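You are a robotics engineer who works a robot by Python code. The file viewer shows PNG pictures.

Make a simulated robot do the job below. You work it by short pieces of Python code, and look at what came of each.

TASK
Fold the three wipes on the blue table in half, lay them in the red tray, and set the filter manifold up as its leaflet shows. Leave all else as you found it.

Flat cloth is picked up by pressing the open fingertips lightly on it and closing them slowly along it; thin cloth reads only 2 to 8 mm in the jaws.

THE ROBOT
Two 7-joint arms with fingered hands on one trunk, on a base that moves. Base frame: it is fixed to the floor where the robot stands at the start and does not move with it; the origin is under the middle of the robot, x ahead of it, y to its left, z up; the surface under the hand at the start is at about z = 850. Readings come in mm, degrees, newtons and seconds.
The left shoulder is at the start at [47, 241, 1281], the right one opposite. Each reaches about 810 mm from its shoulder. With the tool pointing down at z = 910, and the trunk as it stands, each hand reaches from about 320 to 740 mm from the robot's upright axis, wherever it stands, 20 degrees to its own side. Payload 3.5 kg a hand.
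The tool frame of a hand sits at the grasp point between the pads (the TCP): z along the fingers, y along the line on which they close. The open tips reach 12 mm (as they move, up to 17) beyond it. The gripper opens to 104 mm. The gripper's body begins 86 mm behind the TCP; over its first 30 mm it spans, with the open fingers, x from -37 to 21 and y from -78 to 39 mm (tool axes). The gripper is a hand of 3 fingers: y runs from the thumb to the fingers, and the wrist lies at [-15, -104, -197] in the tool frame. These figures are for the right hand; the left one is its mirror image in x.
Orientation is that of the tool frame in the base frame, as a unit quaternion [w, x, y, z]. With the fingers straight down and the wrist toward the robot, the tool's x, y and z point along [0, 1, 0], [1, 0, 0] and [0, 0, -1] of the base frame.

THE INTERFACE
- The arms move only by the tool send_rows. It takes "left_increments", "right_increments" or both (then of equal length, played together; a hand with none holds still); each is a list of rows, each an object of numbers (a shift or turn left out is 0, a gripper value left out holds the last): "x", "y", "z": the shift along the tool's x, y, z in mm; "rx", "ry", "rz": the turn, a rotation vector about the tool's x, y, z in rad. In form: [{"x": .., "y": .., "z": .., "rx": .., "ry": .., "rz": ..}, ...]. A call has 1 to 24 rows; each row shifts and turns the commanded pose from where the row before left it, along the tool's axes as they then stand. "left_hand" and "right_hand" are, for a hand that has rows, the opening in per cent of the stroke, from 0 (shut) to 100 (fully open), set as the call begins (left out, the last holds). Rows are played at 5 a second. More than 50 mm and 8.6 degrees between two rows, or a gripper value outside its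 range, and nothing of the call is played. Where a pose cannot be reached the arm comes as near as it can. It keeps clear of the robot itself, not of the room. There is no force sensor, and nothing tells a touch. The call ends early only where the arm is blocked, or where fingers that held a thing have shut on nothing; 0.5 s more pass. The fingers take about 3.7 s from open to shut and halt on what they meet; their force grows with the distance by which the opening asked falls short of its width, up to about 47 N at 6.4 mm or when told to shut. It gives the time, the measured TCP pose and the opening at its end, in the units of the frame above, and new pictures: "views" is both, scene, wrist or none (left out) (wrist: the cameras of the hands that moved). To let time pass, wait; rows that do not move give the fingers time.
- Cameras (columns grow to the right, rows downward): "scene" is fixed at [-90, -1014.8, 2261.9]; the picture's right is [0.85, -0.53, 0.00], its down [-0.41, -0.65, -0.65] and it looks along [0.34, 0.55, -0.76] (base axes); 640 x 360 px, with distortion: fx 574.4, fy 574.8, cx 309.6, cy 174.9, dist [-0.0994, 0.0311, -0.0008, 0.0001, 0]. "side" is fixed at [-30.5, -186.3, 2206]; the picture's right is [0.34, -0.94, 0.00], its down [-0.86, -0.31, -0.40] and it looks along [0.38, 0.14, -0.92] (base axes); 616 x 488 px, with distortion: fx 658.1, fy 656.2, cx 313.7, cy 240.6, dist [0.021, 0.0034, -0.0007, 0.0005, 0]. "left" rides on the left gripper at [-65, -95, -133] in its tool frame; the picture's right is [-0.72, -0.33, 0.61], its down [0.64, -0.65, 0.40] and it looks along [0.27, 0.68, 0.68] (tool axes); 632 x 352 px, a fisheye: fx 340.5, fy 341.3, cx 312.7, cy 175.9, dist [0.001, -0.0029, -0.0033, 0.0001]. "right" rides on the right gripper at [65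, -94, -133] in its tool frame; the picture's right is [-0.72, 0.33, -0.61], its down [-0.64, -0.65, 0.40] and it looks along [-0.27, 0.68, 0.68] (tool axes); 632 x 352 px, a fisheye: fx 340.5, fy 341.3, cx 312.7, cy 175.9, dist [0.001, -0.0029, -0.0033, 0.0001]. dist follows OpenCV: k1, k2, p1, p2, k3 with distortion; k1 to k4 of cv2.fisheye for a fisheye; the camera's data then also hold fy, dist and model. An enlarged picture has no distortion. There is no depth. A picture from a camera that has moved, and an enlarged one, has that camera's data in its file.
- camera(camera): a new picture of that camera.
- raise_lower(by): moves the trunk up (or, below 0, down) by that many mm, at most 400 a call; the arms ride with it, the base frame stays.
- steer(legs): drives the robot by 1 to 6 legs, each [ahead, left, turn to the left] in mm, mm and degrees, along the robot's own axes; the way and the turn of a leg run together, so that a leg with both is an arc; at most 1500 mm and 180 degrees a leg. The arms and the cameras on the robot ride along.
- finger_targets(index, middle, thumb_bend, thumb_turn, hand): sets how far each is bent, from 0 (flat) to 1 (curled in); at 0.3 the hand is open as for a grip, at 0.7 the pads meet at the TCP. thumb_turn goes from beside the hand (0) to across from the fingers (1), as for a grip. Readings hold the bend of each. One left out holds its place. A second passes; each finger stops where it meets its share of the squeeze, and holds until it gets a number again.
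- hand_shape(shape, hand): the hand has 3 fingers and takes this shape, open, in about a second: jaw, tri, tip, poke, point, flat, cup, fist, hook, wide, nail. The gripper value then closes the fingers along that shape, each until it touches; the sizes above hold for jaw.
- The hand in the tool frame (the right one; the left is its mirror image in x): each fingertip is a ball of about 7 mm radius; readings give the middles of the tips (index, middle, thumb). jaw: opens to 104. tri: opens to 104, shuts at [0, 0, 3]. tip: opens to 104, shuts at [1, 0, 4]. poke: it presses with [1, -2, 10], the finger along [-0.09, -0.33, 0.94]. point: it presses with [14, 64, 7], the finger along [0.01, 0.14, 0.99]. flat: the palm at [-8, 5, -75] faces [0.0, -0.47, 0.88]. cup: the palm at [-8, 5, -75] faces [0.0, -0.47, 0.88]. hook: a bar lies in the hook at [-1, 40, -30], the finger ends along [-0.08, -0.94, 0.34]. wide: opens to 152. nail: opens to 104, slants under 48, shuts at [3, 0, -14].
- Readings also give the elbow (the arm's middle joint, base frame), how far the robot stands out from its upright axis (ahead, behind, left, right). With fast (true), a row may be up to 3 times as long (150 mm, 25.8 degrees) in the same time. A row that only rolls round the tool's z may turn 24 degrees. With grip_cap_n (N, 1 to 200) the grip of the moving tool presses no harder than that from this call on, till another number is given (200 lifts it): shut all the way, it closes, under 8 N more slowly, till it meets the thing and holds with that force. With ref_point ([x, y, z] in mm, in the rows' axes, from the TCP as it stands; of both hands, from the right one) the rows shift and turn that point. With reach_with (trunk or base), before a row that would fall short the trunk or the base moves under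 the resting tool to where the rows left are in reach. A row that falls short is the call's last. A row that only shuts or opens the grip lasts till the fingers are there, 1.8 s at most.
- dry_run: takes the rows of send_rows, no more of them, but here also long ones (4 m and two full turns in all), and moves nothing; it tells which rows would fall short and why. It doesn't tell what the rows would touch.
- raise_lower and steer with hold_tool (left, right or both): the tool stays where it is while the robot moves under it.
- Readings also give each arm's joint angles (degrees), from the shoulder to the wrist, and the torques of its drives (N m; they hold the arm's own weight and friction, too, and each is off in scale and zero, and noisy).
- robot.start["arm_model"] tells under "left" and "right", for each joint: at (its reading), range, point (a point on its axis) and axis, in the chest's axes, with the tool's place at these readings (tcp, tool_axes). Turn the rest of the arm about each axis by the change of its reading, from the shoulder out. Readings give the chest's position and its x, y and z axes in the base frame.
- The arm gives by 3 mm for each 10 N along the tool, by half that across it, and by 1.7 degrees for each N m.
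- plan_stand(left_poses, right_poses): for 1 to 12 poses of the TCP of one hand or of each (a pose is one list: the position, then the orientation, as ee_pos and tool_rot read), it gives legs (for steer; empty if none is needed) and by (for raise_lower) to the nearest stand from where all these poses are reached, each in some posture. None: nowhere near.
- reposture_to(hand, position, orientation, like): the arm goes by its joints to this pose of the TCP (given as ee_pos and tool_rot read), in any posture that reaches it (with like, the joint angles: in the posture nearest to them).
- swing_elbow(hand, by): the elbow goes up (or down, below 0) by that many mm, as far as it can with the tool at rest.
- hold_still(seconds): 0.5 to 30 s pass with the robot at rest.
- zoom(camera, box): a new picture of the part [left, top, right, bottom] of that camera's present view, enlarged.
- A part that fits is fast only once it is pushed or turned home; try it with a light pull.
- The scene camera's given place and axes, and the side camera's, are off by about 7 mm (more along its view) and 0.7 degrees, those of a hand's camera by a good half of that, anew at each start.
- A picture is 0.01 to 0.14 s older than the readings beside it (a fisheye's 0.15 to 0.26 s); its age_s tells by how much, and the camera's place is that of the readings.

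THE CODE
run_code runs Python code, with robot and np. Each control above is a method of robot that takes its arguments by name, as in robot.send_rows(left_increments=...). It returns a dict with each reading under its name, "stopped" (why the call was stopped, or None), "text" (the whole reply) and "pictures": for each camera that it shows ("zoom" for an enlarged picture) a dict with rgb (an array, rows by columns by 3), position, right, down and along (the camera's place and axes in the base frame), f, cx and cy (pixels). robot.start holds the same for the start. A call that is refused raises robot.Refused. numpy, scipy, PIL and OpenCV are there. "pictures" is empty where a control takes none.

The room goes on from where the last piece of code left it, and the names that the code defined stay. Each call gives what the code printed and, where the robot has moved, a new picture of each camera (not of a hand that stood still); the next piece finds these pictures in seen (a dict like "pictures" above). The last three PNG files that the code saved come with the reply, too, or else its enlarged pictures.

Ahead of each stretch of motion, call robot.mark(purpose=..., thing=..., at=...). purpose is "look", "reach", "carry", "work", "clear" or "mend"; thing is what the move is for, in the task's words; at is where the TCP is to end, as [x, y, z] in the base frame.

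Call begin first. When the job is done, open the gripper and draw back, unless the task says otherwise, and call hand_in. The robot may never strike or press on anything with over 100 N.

Request:
begin()

```text
The code runs in /workdir/runs/start0.
time: 0.0
left_ee_pos: [428.7, 491.5, 1023.3]
left_tool_rot: [-0.001, 0.707, 0.707, -0.001]
left_gripper_width: 103.6
left_shape: jaw
left_bend: [0.3, 0.3, 0.3, 0.97]
left_fingertips: [[-6.7, 57.5, 2.4], [10.9, 59.1, 3.9], [0.8, -59.1, 1.4]]
left_joint angles: [11.5, 40.6, 27.7, 107.6, 47.0, -91.8, -8.1]
left_joint torques: [6.21, 9.29, 4.3, 3.96, 0.11, 0.48, -0.12]
left_elbow: [100.0, 447.0, 1065.0]
right_ee_pos: [463.9, -237.2, 1047.7]
right_tool_rot: [0.0, 0.707, 0.707, 0.0]
right_gripper_width: 103.6
right_shape: jaw
right_bend: [0.3, 0.3, 0.3, 0.97]
right_fingertips: [[6.1, 58.8, 2.9], [-10.8, 59.0, 3.5], [0.3, -59.3, 2.4]]
right_joint angles: [39.9, 43.6, -30.4, 126.0, 36.0, -97.3, 45.0]
right_joint torques: [10.04, 3.7, 5.04, 1.91, -0.37, 0.45, -0.03]
right_elbow: [200.0, -438.0, 1109.0]
trunk travel left (down, up): [-376.0, 378.0]
robot x, y, heading: [0.4, -2.3, -0.1]
stands out: [540.0, 240.0, 550.0, 510.0]
chest position: [26.9, 0.0, 1282.1]
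chest axes: [[0.9972, 0.0, -0.0746], [0.0, 1.0, 0.0], [0.0746, 0.0, 0.9972]]
at 0 s; pictures: scene, right, left, side
```

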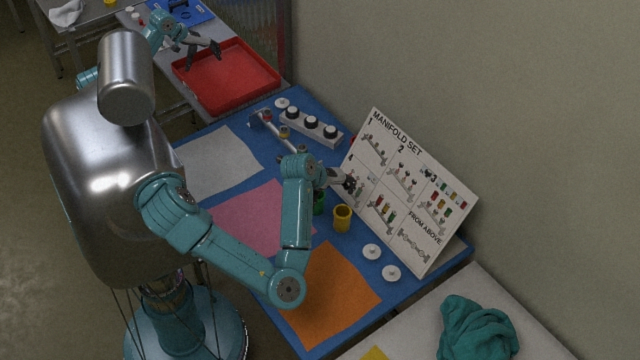

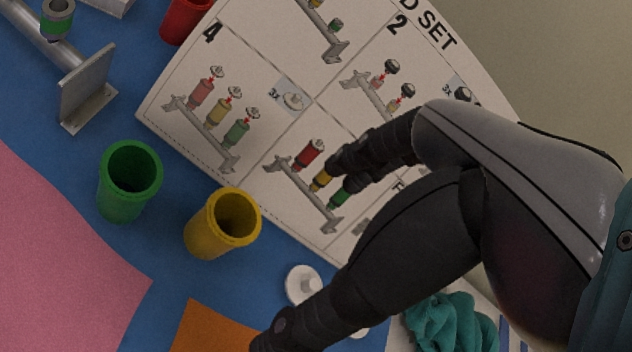

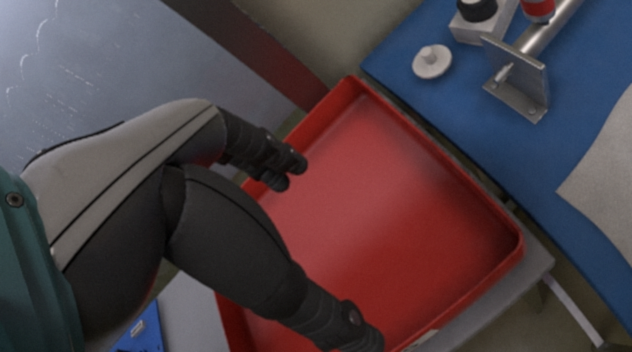

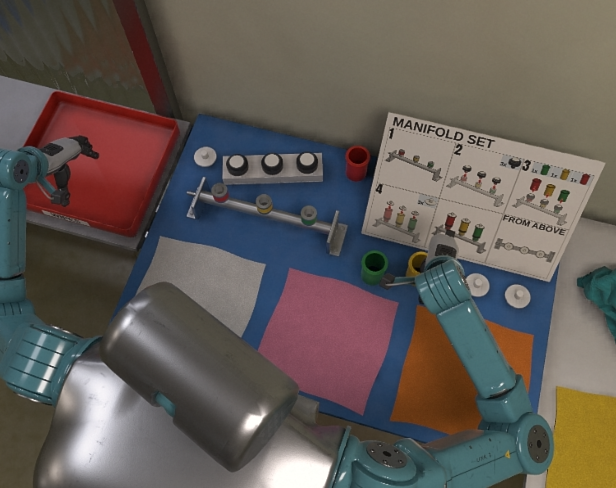

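```python
import os, cv2
from PIL import Image
print(os.getcwd())
print(robot.start.keys())
def sv(p,name,scale=1):
    im=Image.fromarray(p['rgb'])
    if scale!=1: im=im.resize((int(im.width*scale),int(im.height*scale)),Image.LANCZOS)
    im.save(name)
r=robot.zoom(camera='side',box=[360,100,610,290]); p=r['pictures']['zoom']; print(p['rgb'].shape, {k:v for k,v in p.items() if k!='rgb'}); sv(p,'z1.png')
r=robot.zoom(camera='side',box=[180,120,380,270]); p=r['pictures']['zoom']; sv(p,'z2.png')
r=robot.zoom(camera='scene',box=[330,100,490,285]); p=r['pictures']['zoom']; sv(p,'z3.png')
print(r['text'])
```

```text
/workdir/runs/start0
dict_keys(['stopped', 'text', 'time', 'left_ee_pos', 'left_tool_rot', 'left_gripper_width', 'left_shape', 'left_bend', 'left_fingertips', 'left_joint angles', 'left_joint torques', 'left_elbow', 'right_ee_pos', 'right_tool_rot', 'right_gripper_width', 'right_shape', 'right_bend', 'right_fingertips', 'right_joint angles', 'right_joint torques', 'right_elbow', 'trunk travel left (down, up)', 'robot x, y, heading', 'stands out', 'chest position', 'chest axes', 'pictures', 'arm_model'])
(488, 616, 3) {'position': array([ -30.5, -186.3, 2206. ]), 'right': array([ 0.3387, -0.9409,  0.    ]), 'down': array([-0.8619, -0.3103, -0.4011]), 'along': array([ 0.3774,  0.1359, -0.916 ]), 'f': 1630.6, 'cx': -114.6, 'cy': 356.7, 'age_s': 0.021}
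1.91 times; it has an f, cx and cy of its own
at 0 s; pictures: z1.png, z2.png, z3.png
```

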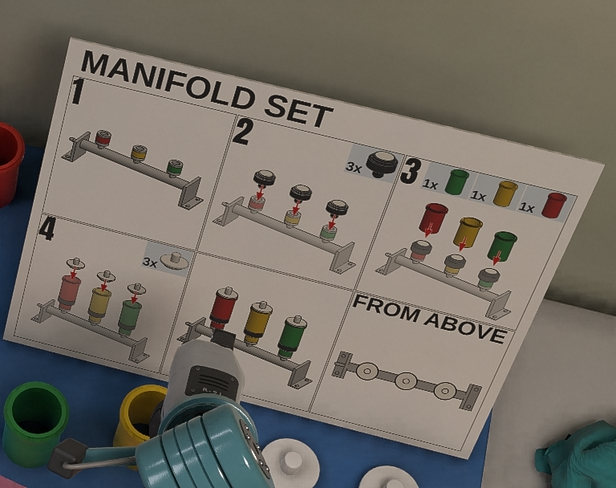

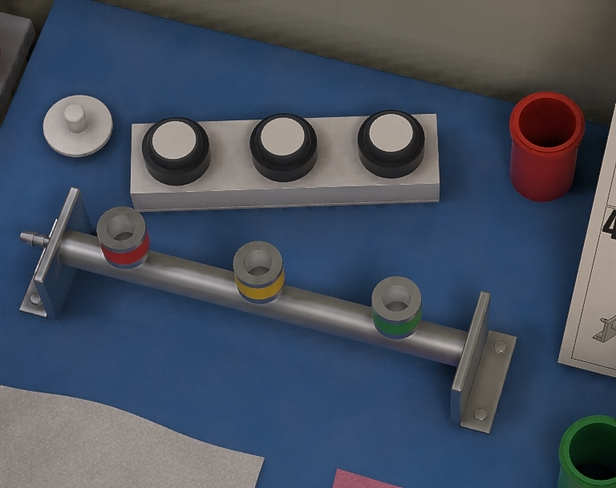

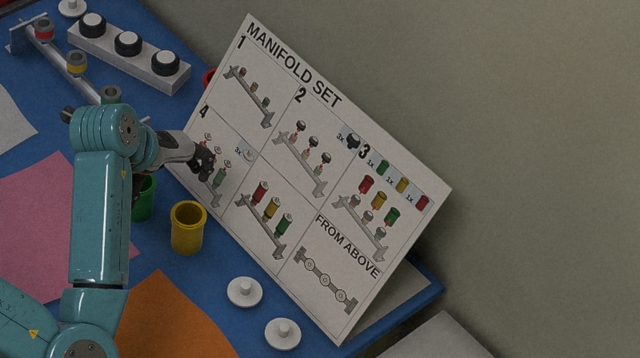

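```python
def Z(cam,box,name,scale=1):
    r=robot.zoom(camera=cam,box=box); p=r['pictures']['zoom']; sv(p,name,scale); return p
p=Z('side',[438,138,530,211],'z1.png',1.6)
p=Z('side',[505,150,600,226],'z2.png',1.6)
p=Z('side',[365,180,500,265],'z3.png',1.6)
```

```text
at 0 s; pictures: z1.png, z2.png, z3.png
```

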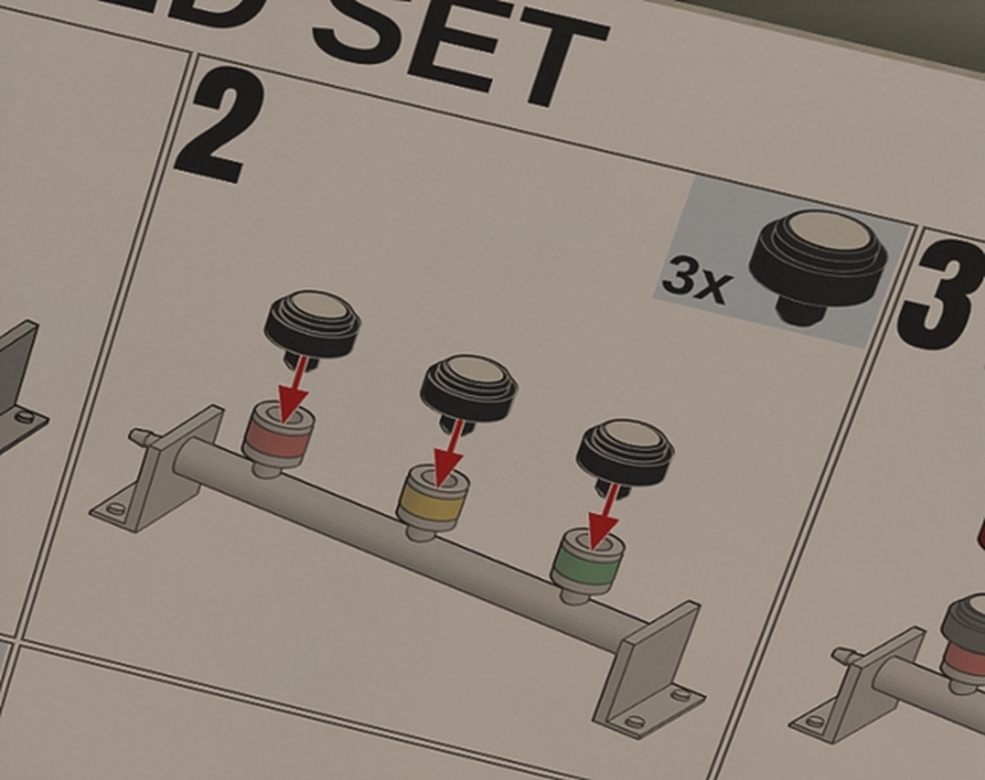

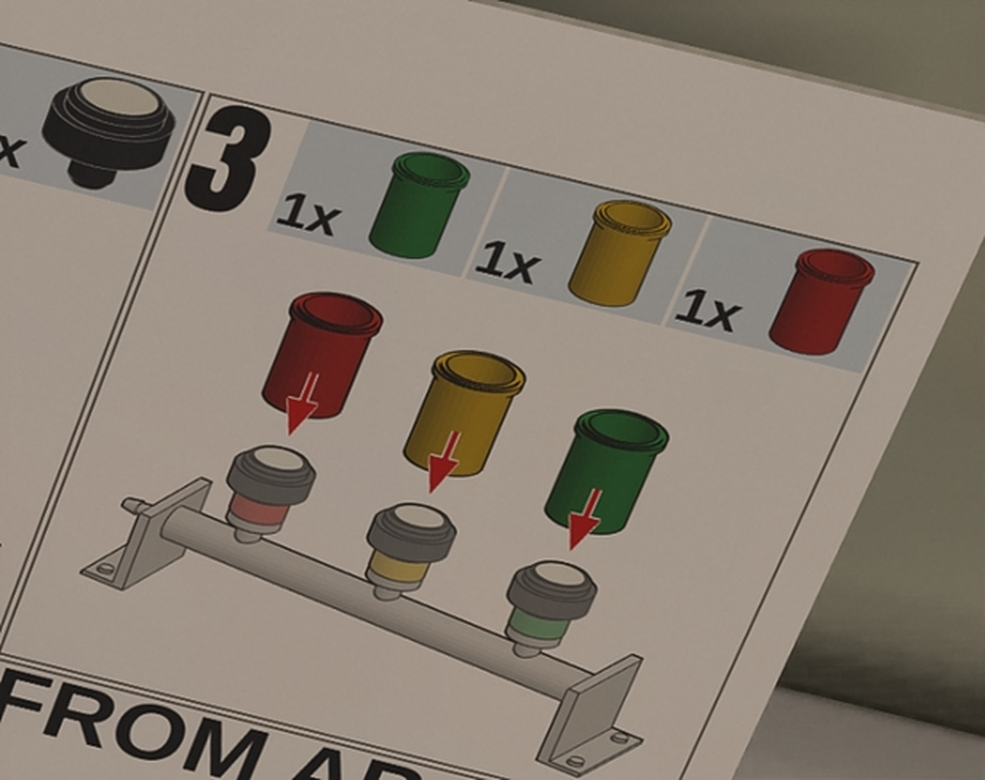

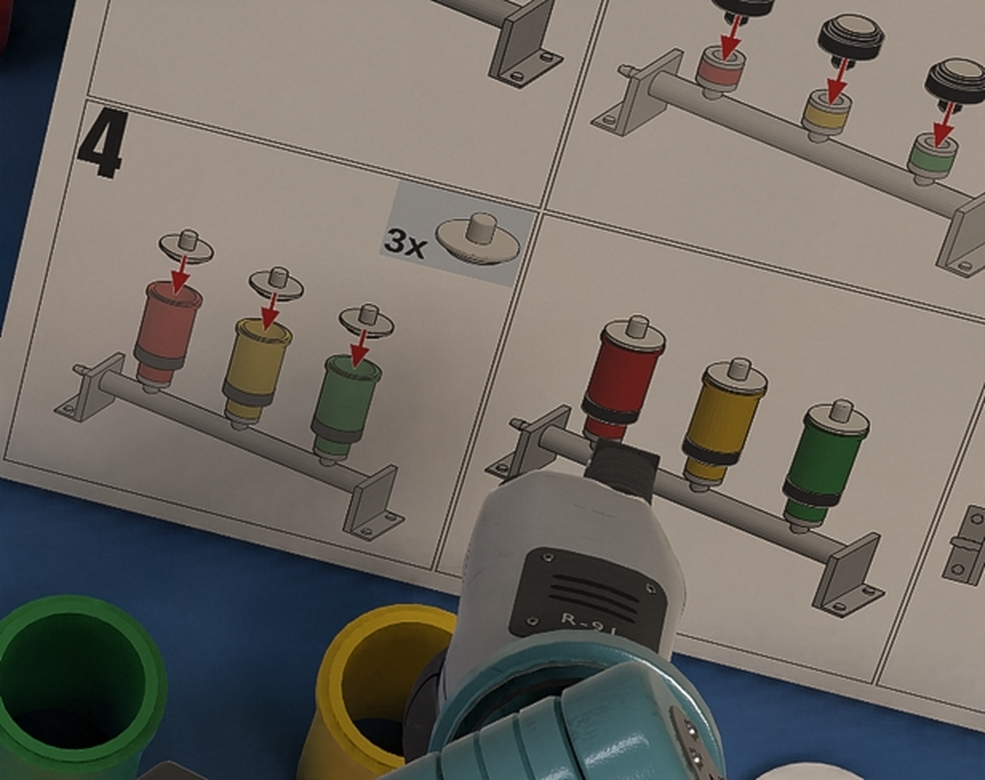

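```python
p=Z('side',[185,135,285,215],'z1.png',1.6)
p=Z('scene',[245,90,350,155],'z2.png',1.6)
p=Z('scene',[300,180,410,290],'z3.png',1.6)
```

```text
at 0 s; pictures: z1.png, z2.png, z3.png
```

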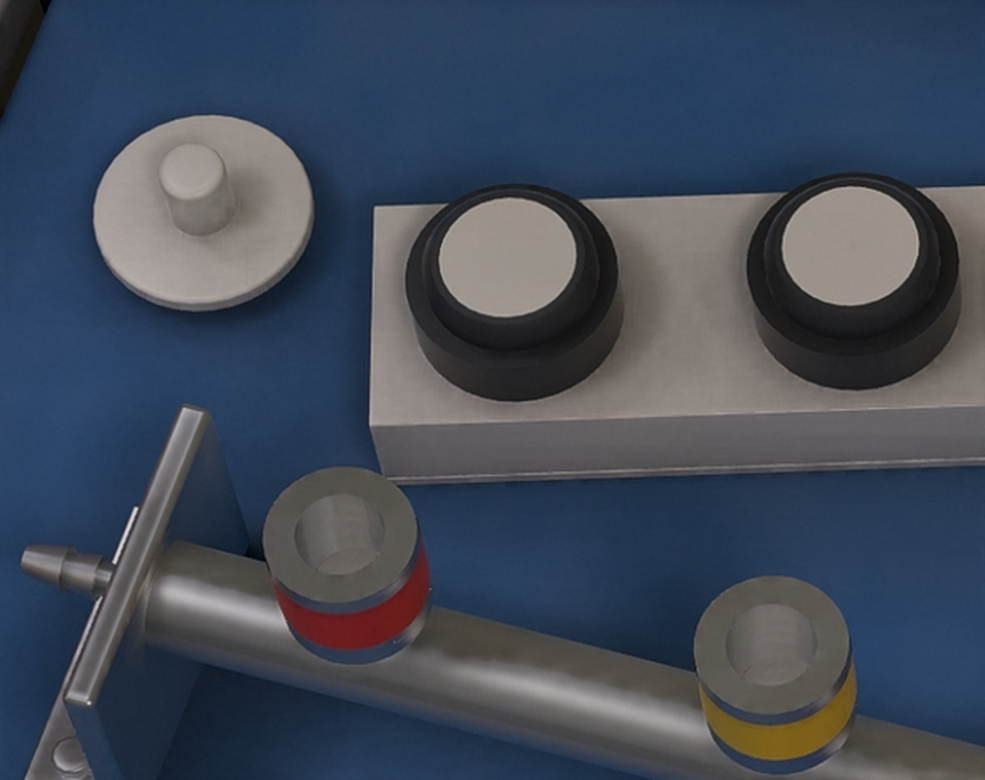

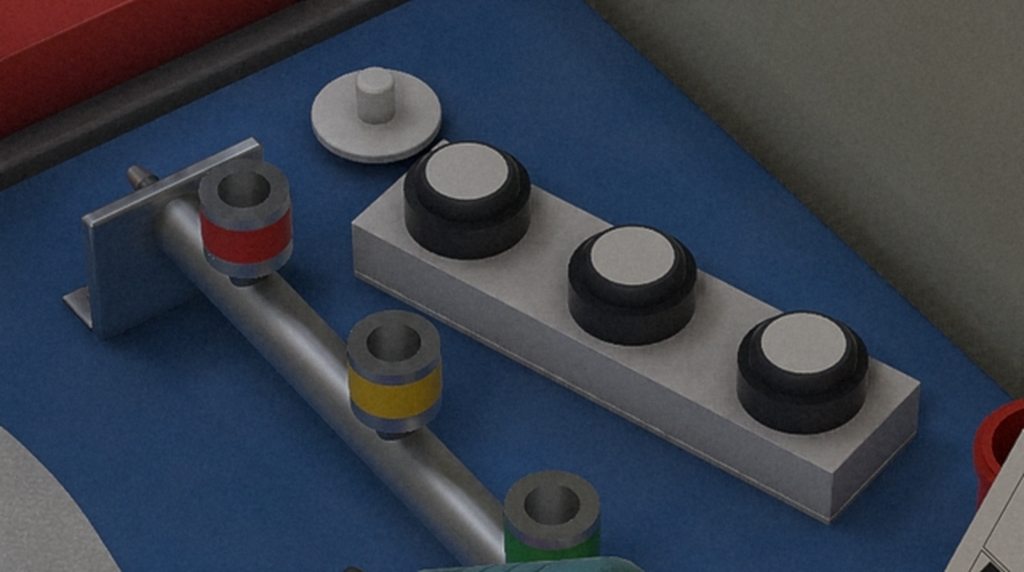

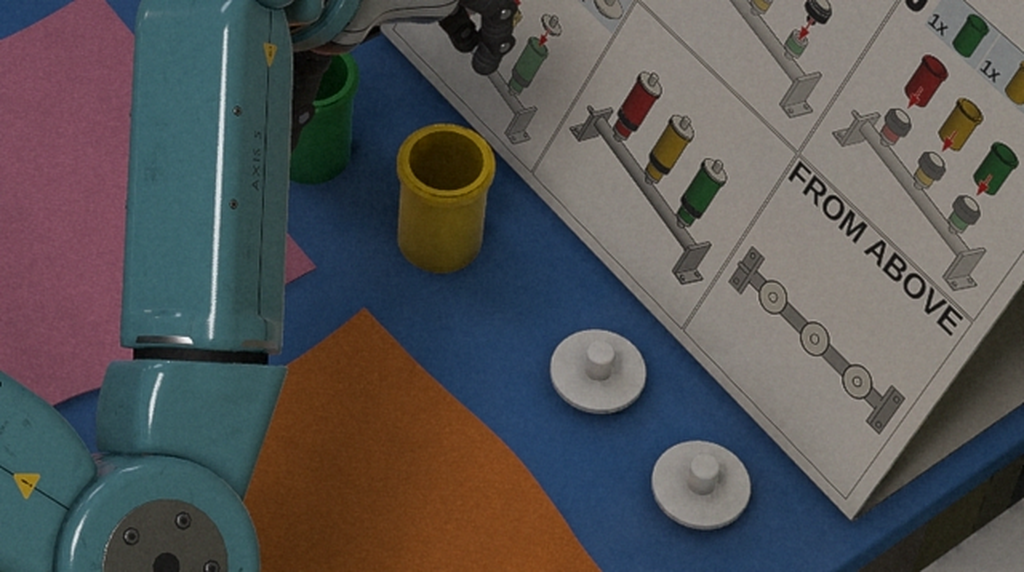

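```python
p=Z('side',[0,70,220,260],'z1.png',1.6)
p=Z('scene',[150,20,330,130],'z2.png',1.6)
p=Z('side',[120,215,560,470],'z3.png',1.8)
print(robot.start['arm_model'])
for k,v in robot.start['pictures'].items(): print(k,{a:b for a,b in v.items() if a!='rgb'})
```

```text
{'left': {'at': [11.49, 40.57, 27.73, 107.6, 47.02, -91.83, -8.08], 'range': [[-66.0, 170.0], [-23.0, 147.0], [-147.0, 147.0], [2.0, 144.0], [-164.0, 164.0], [-115.0, 115.0], [-172.0, 172.0]], 'point': [[20.0, 173.5, 0.0], [20.0, 240.5, 0.0], [33.7, 299.4, -67.4], [88.8, 446.8, -210.9], [164.4, 480.2, -167.0], [301.4, 506.7, -39.1], [337.7, 506.7, -80.4]], 'axis': [[0.0, -1.0, 0.0], [0.98, 0.0, 0.1992], [-0.1513, -0.6504, 0.7444], [0.5706, -0.6724, -0.4715], [-0.7236, -0.1402, -0.6758], [0.1049, -0.9901, 0.0931], [-0.6587, 0.0009, 0.7524]], 'slides': [False, False, False, False, False, False, False], 'tcp': [420.0, 491.4, -228.1], 'tool_axes': [[0.0008, 1.0, -0.0006], [0.9973, -0.0008, 0.0732], [0.0732, -0.0006, -0.9973]]}, 'right': {'at': [39.87, 43.57, -30.36, 126.05, 35.97, -97.35, 45.03], 'range': [[-66.0, 170.0], [-23.0, 147.0], [-147.0, 147.0], [2.0, 144.0], [-164.0, 164.0], [-115.0, 115.0], [-172.0, 172.0]], 'point': [[20.0, -173.5, 0.0], [20.0, -240.5, 0.0], [62.0, -302.9, -50.3], [185.5, -437.9, -159.5], [250.7, -385.2, -117.9], [334.5, -252.4, -12.2], [370.8, -252.3, -53.5]], 'axis': [[0.0, -1.0, 0.0], [-0.7675, 0.0, -0.641], [0.4645, -0.6892, -0.5561], [0.0067, -0.6252, 0.7804], [0.4427, 0.7016, 0.5583], [0.5321, -0.7067, 0.4663], [0.6592, 0.0002, -0.752]], 'slides': [False, False, False, False, False, False, False], 'tcp': [453.3, -237.2, -201.1], 'tool_axes': [[-0.0001, 1.0, 0.0002], [0.9973, 0.0001, 0.0739], [0.0739, 0.0002, -0.9973]]}}
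scene {'position': array([  -90. , -1014.8,  2261.9]), 'right': array([ 0.8472, -0.5312,  0.    ]), 'down': array([-0.4053, -0.6464, -0.6464]), 'along': array([ 0.3434,  0.5477, -0.763 ]), 'f': 574.4, 'cx': 309.6, 'cy': 174.9, 'fy': 574.8, 'dist': array([-0.0994,  0.0311, -0.0008,  0.0001,  0.    ]), 'model': 'radial', 'age_s': 0.032}
right {'position': array([ 370. , -171.4, 1180.6]), 'right': array([ 0.3252, -0.7192,  0.614 ]), 'down': array([-0.6542, -0.64  , -0.4032]), 'along': array([ 0.6829, -0.2705, -0.6786]), 'f': 340.5, 'cx': 312.7, 'cy': 175.9, 'fy': 341.3, 'dist': array([ 0.001 , -0.0029, -0.0033,  0.0001]), 'model': 'fisheye', 'age_s': 0.178}
left {'position': array([ 335.1,  426.5, 1156. ]), 'right': array([-0.3287, -0.7195, -0.6117]), 'down': array([-0.6516,  0.6417, -0.4045]), 'along': array([ 0.6835,  0.2656, -0.6798]), 'f': 340.5, 'cx': 312.7, 'cy': 175.9, 'fy': 341.3, 'dist': array([ 0.001 , -0.0029, -0.0033,  0.0001]), 'model': 'fisheye', 'age_s': 0.178}
side {'position': array([ -30.5, -186.3, 2206. ]), 'right': array([ 0.3387, -0.9409,  0.    ]), 'down': array([-0.8619, -0.3103, -0.4011]), 'along': array([ 0.3774,  0.1359, -0.916 ]), 'f': 658.1, 'cx': 313.7, 'cy': 240.6, 'fy': 656.2, 'dist': array([ 0.021 ,  0.0034, -0.0007,  0.0005,  0.    ]), 'model': 'radial', 'age_s': 0.021}
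at 0 s; pictures: z1.png, z2.png, z3.png
```

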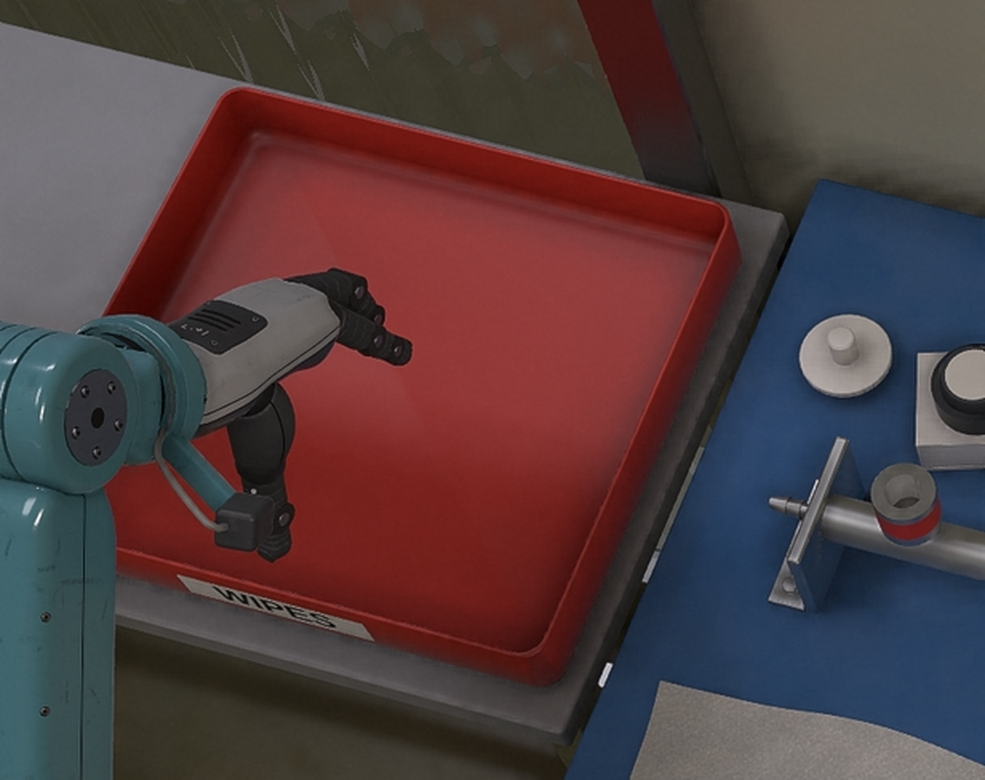

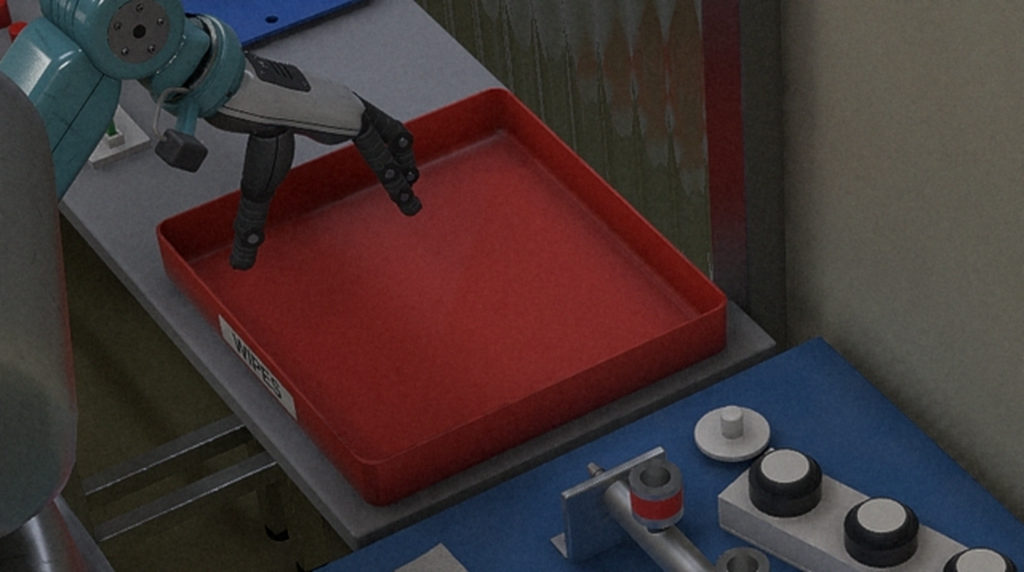

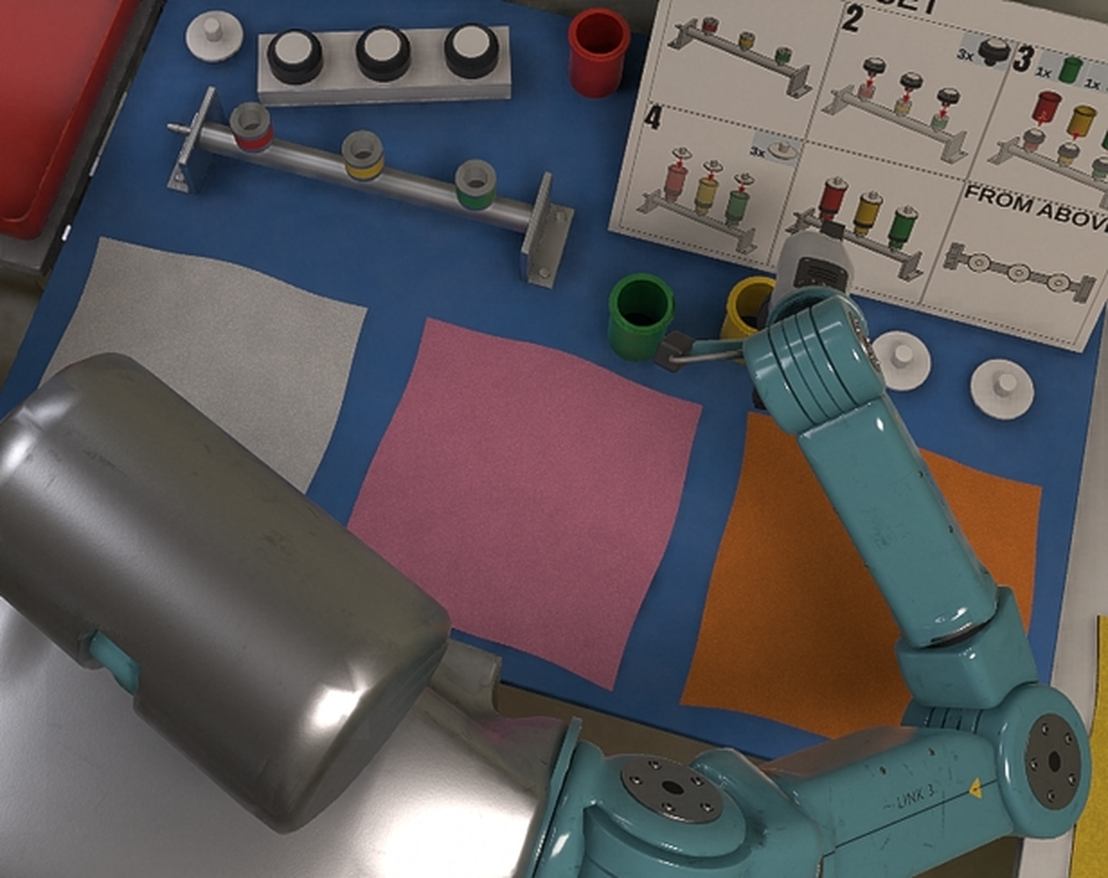

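```python
from scipy.spatial.transform import Rotation as Rot
from scipy.optimize import least_squares
from PIL import ImageDraw
def camR(p): return np.array([p['right'],p['down'],p['along']],float)
def proj(p,X):
    X=np.atleast_2d(np.array(X,float)); R=camR(p)
    c=(X-p['position'])@R.T
    f=p['f']; fy=p.get('fy',f); m=p.get('model')
    if m=='fisheye':
        r=np.hypot(c[:,0],c[:,1])+1e-12; th=np.arctan2(r,c[:,2]); k=p['dist']
        td=th*(1+k[0]*th**2+k[1]*th**4+k[2]*th**6+k[3]*th**8)
        x=td*c[:,0]/r; y=td*c[:,1]/r
    else:
        x=c[:,0]/c[:,2]; y=c[:,1]/c[:,2]
        if m=='radial':
            k=p['dist']; r2=x*x+y*y; g=1+k[0]*r2+k[1]*r2**2+k[4]*r2**3
            x,y=x*g+2*k[2]*x*y+k[3]*(r2+2*x*x), y*g+k[2]*(r2+2*y*y)+2*k[3]*x*y
    return np.stack([f*x+p['cx'],fy*y+p['cy']],1)
def ray(p,u,v):
    f=p['f']; fy=p.get('fy',f); m=p.get('model')
    K=np.array([[f,0,p['cx']],[0,fy,p['cy']],[0,0,1.]])
    pt=np.array([[[u,v]]],float)
    if m=='fisheye':
        x=(u-p['cx'])/f; y=(v-p['cy'])/fy; td=np.hypot(x,y)+1e-12; th=td; k=p['dist']
        for _ in range(20): th=td/(1+k[0]*th**2+k[1]*th**4+k[2]*th**6+k[3]*th**8)
        d=np.array([np.sin(th)*x/td,np.sin(th)*y/td,np.cos(th)])
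    elif m=='radial':
        x,y=cv2.undistortPoints(pt,K,np.array(p['dist']))[0,0]; d=np.array([x,y,1])
    else: d=np.array([(u-p['cx'])/f,(v-p['cy'])/fy,1])
    d=d@camR(p); return d/np.linalg.norm(d)
def onz(p,u,v,z):
    d=ray(p,u,v); return p['position']+d*(z-p['position'][2])/d[2]
def tri(obs):
    A=np.zeros((3,3)); b=np.zeros(3)
    for p,u,v in obs:
        d=ray(p,u,v); M=np.eye(3)-np.outer(d,d); A+=M; b+=M@p['position']
    X=np.linalg.solve(A,b)
    res=[np.linalg.norm(np.cross(X-p['position'],ray(p,u,v))) for p,u,v in obs]
    return X,res
def ortho(p,z,xr,yr,s=1.0,grid=50):
    # picture: up = +x, left = +y
    xs=np.arange(xr[1],xr[0],-1/s); ys=np.arange(yr[1],yr[0],-1/s)
    Y,X=np.meshgrid(ys,xs); P=np.stack([X.ravel(),Y.ravel(),np.full(X.size,z)],1)
    uv=proj(p,P).astype(np.float32)
    im=cv2.remap(p['rgb'],uv[:,0].reshape(X.shape),uv[:,1].reshape(X.shape),cv2.INTER_CUBIC)
    im=np.ascontiguousarray(im)
    if grid:
        ov=im.copy()
        for gx in np.arange(np.ceil(xr[0]/grid)*grid,xr[1],grid):
            r=int(round((xr[1]-gx)*s)); cv2.line(ov,(0,r),(im.shape[1],r),(255,255,255),1); cv2.putText(im,str(int(gx)),(2,r-2),0,0.4,(255,255,0),1);cv2.putText(ov,str(int(gx)),(2,r-2),0,0.4,(255,255,0),1)
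        for gy in np.arange(np.ceil(yr[0]/grid)*grid,yr[1],grid):
            c=int(round((yr[1]-gy)*s)); cv2.line(ov,(c,0),(c,im.shape[0]),(255,255,255),1); cv2.putText(im,str(int(gy)),(c+2,12),0,0.4,(255,255,0),1); cv2.putText(ov,str(int(gy)),(c+2,12),0,0.4,(255,255,0),1)
        im=cv2.addWeighted(im,0.75,ov,0.25,0)
    return im
S0=robot.start['pictures']
Image.fromarray(ortho(S0['side'],850,(50,900),(-750,750),0.9)).save('o1.png')
Image.fromarray(ortho(S0['scene'],850,(50,900),(-750,750),0.9)).save('o2.png')
```

```text
at 0 s; pictures: o1.png, o2.png
```

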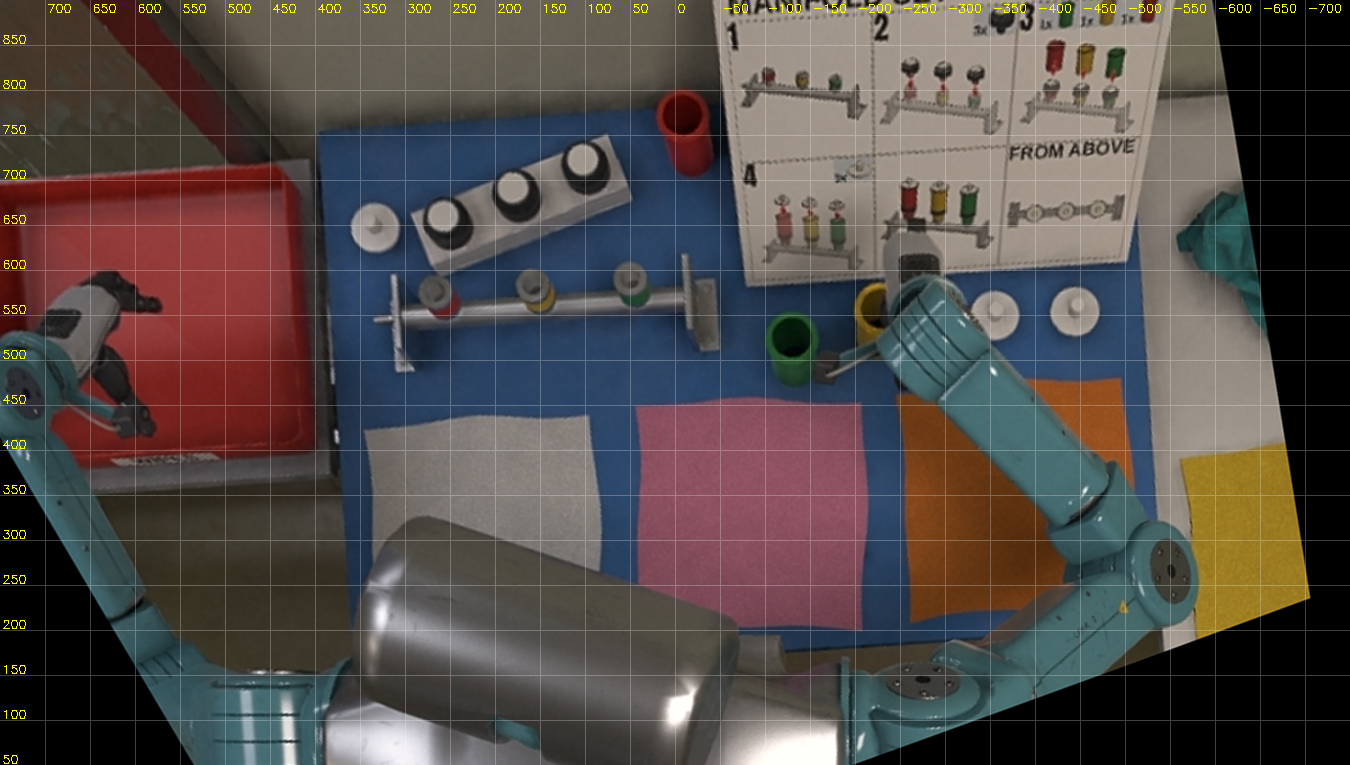

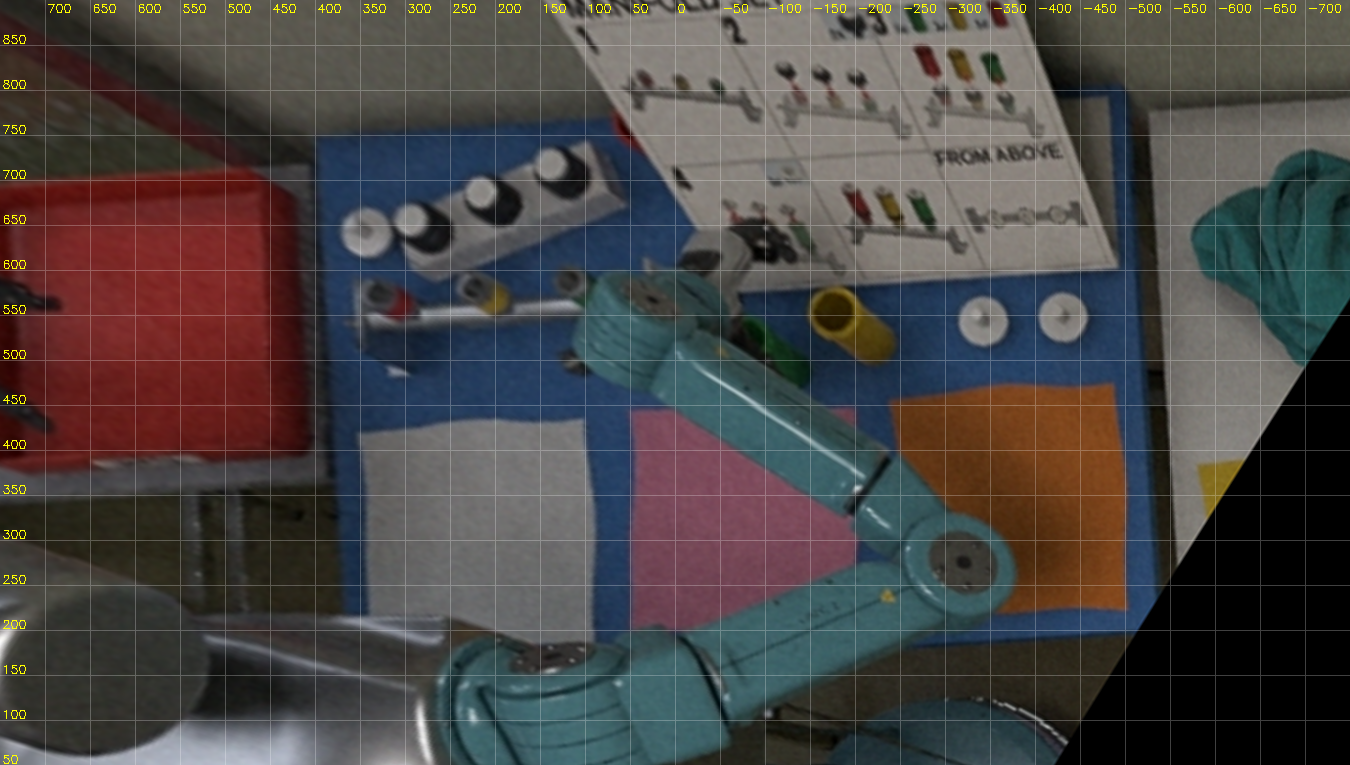

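```python
import time, pickle
SZ={'scene':(640,360),'side':(616,488),'left':(632,352),'right':(632,352)}
def tiles(cam,box=None,zf=3):
    W,H=SZ[cam]; 
    if box is None: box=[0,0,W,H]
    w,h=W/zf,H/zf
    nx=max(1,int(np.ceil((box[2]-box[0]-w)/(w*0.9)))+1); ny=max(1,int(np.ceil((box[3]-box[1]-h)/(h*0.9)))+1)
    out=[]
    for y in np.linspace(box[1],max(box[1],box[3]-h),ny):
        for x in np.linspace(box[0],max(box[0],box[2]-w),nx):
            x=min(x,W-w); y=min(y,H-h)
            out.append(robot.zoom(camera=cam,box=[int(x),int(y),int(x+w),int(y+h)])['pictures']['zoom'])
    return out
t=time.time()
T0={}
T0['right']=tiles('right',zf=3); print(time.time()-t,len(T0['right']))
for p in T0['right'][:3]: print({a:b for a,b in p.items() if a!='rgb'})
sv(T0['right'][0],'z1.png');sv(T0['right'][5],'z2.png')
```

```text
9.41209626197815 16
{'position': array([ 370. , -171.4, 1180.6]), 'right': array([ 0.3252, -0.7192,  0.614 ]), 'down': array([-0.6542, -0.64  , -0.4032]), 'along': array([ 0.6829, -0.2705, -0.6786]), 'f': 508.1, 'cx': 791.7, 'cy': 583.7, 'age_s': 0.178}
{'position': array([ 370. , -171.4, 1180.6]), 'right': array([ 0.3252, -0.7192,  0.614 ]), 'down': array([-0.6542, -0.64  , -0.4032]), 'along': array([ 0.6829, -0.2705, -0.6786]), 'f': 849.6, 'cx': 526.3, 'cy': 657.6, 'age_s': 0.178}
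{'position': array([ 370. , -171.4, 1180.6]), 'right': array([ 0.3252, -0.7192,  0.614 ]), 'down': array([-0.6542, -0.64  , -0.4032]), 'along': array([ 0.6829, -0.2705, -0.6786]), 'f': 842.0, 'cx': 89.0, 'cy': 656.5, 'age_s': 0.178}
at 0 s; pictures: z1.png, z2.png
```

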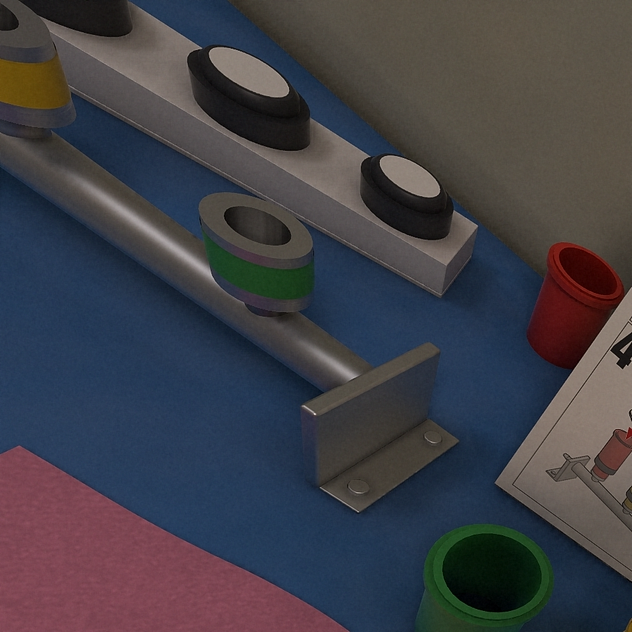

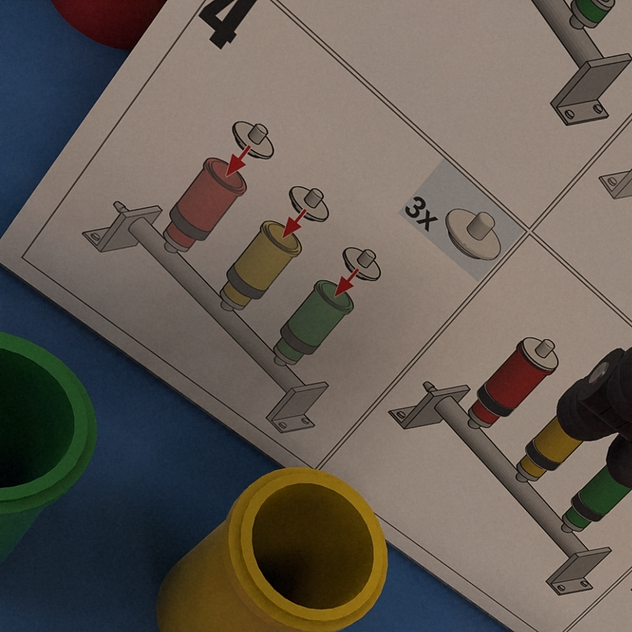

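```python
T0['left']=tiles('left',box=[200,0,632,352],zf=3)
T0['side']=tiles('side',box=[0,80,616,460],zf=4)
T0['scene']=tiles('scene',box=[160,20,490,360],zf=5)
def sample(T,P):
    P=np.asarray(P,float); sh=P.shape[:-1]; P=P.reshape(-1,3)
    out=np.zeros((len(P),3),np.uint8); best=np.full(len(P),-1e9)
    for p in T:
        c=(P-p['position'])@camR(p).T
        ok=c[:,2]>1
        z=np.where(ok,c[:,2],1)
        u=p['f']*c[:,0]/z+p['cx']; v=p['f']*c[:,1]/z+p['cy']
        H,W=p['rgb'].shape[:2]
        m=np.minimum(np.minimum(u,W-1-u),np.minimum(v,H-1-v))
        sc=np.where(ok&(m>1),p['f']+0.05*m+np.minimum(m,8)*50,-1e10)
        idx=np.nonzero(sc>best)[0]
        if len(idx)==0: continue
        n=len(idx); pad=(-n)%1000
        uu=np.r_[u[idx],np.zeros(pad)].astype(np.float32).reshape(-1,1000); vv=np.r_[v[idx],np.zeros(pad)].astype(np.float32).reshape(-1,1000)
        out[idx]=cv2.remap(p['rgb'],uu,vv,cv2.INTER_CUBIC).reshape(-1,3)[:n]; best[idx]=sc[idx]
    return out.reshape(sh+(3,))
def gridon(im,xr,yr,s,grid):
    ov=im.copy()
    for gx in np.arange(np.ceil(xr[0]/grid)*grid,xr[1],grid):
        r=int(round((xr[1]-gx)*s)); cv2.line(ov,(0,r),(im.shape[1],r),(255,255,255),1)
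        for q in (im,ov): cv2.putText(q,str(int(gx)),(2,r-2),0,0.4,(255,255,0),1)
    for gy in np.arange(np.ceil(yr[0]/grid)*grid,yr[1],grid):
        c=int(round((yr[1]-gy)*s)); cv2.line(ov,(c,0),(c,im.shape[0]),(255,255,255),1)
        for q in (im,ov): cv2.putText(q,str(int(gy)),(c+2,12),0,0.4,(255,255,0),1)
    return cv2.addWeighted(im,0.75,ov,0.25,0)
def orthoT(T,z,xr,yr,s=1.0,grid=50,gain=1.0):
    xs=xr[1]-np.arange(int((xr[1]-xr[0])*s))/s; ys=yr[1]-np.arange(int((yr[1]-yr[0])*s))/s
    Y,X=np.meshgrid(ys,xs); im=sample(T,np.stack([X,Y,np.full(X.shape,z)],-1))
    im=np.ascontiguousarray(np.clip(im*gain,0,255).astype(np.uint8))
    return gridon(im,xr,yr,s,grid) if grid else im
def save(im,n): Image.fromarray(im).save(n)
save(np.vstack([orthoT(T0[c],850,(380,800),(-540,420),1.2,gain=1.3) for c in ('side','scene')]),'o1.png')
save(np.vstack([orthoT(T0[c],850,(380,800),(-540,420),1.2,gain=1.3) for c in ('right','left')]),'o2.png')
```

```text
at 0 s; pictures: o1.png, o2.png
```

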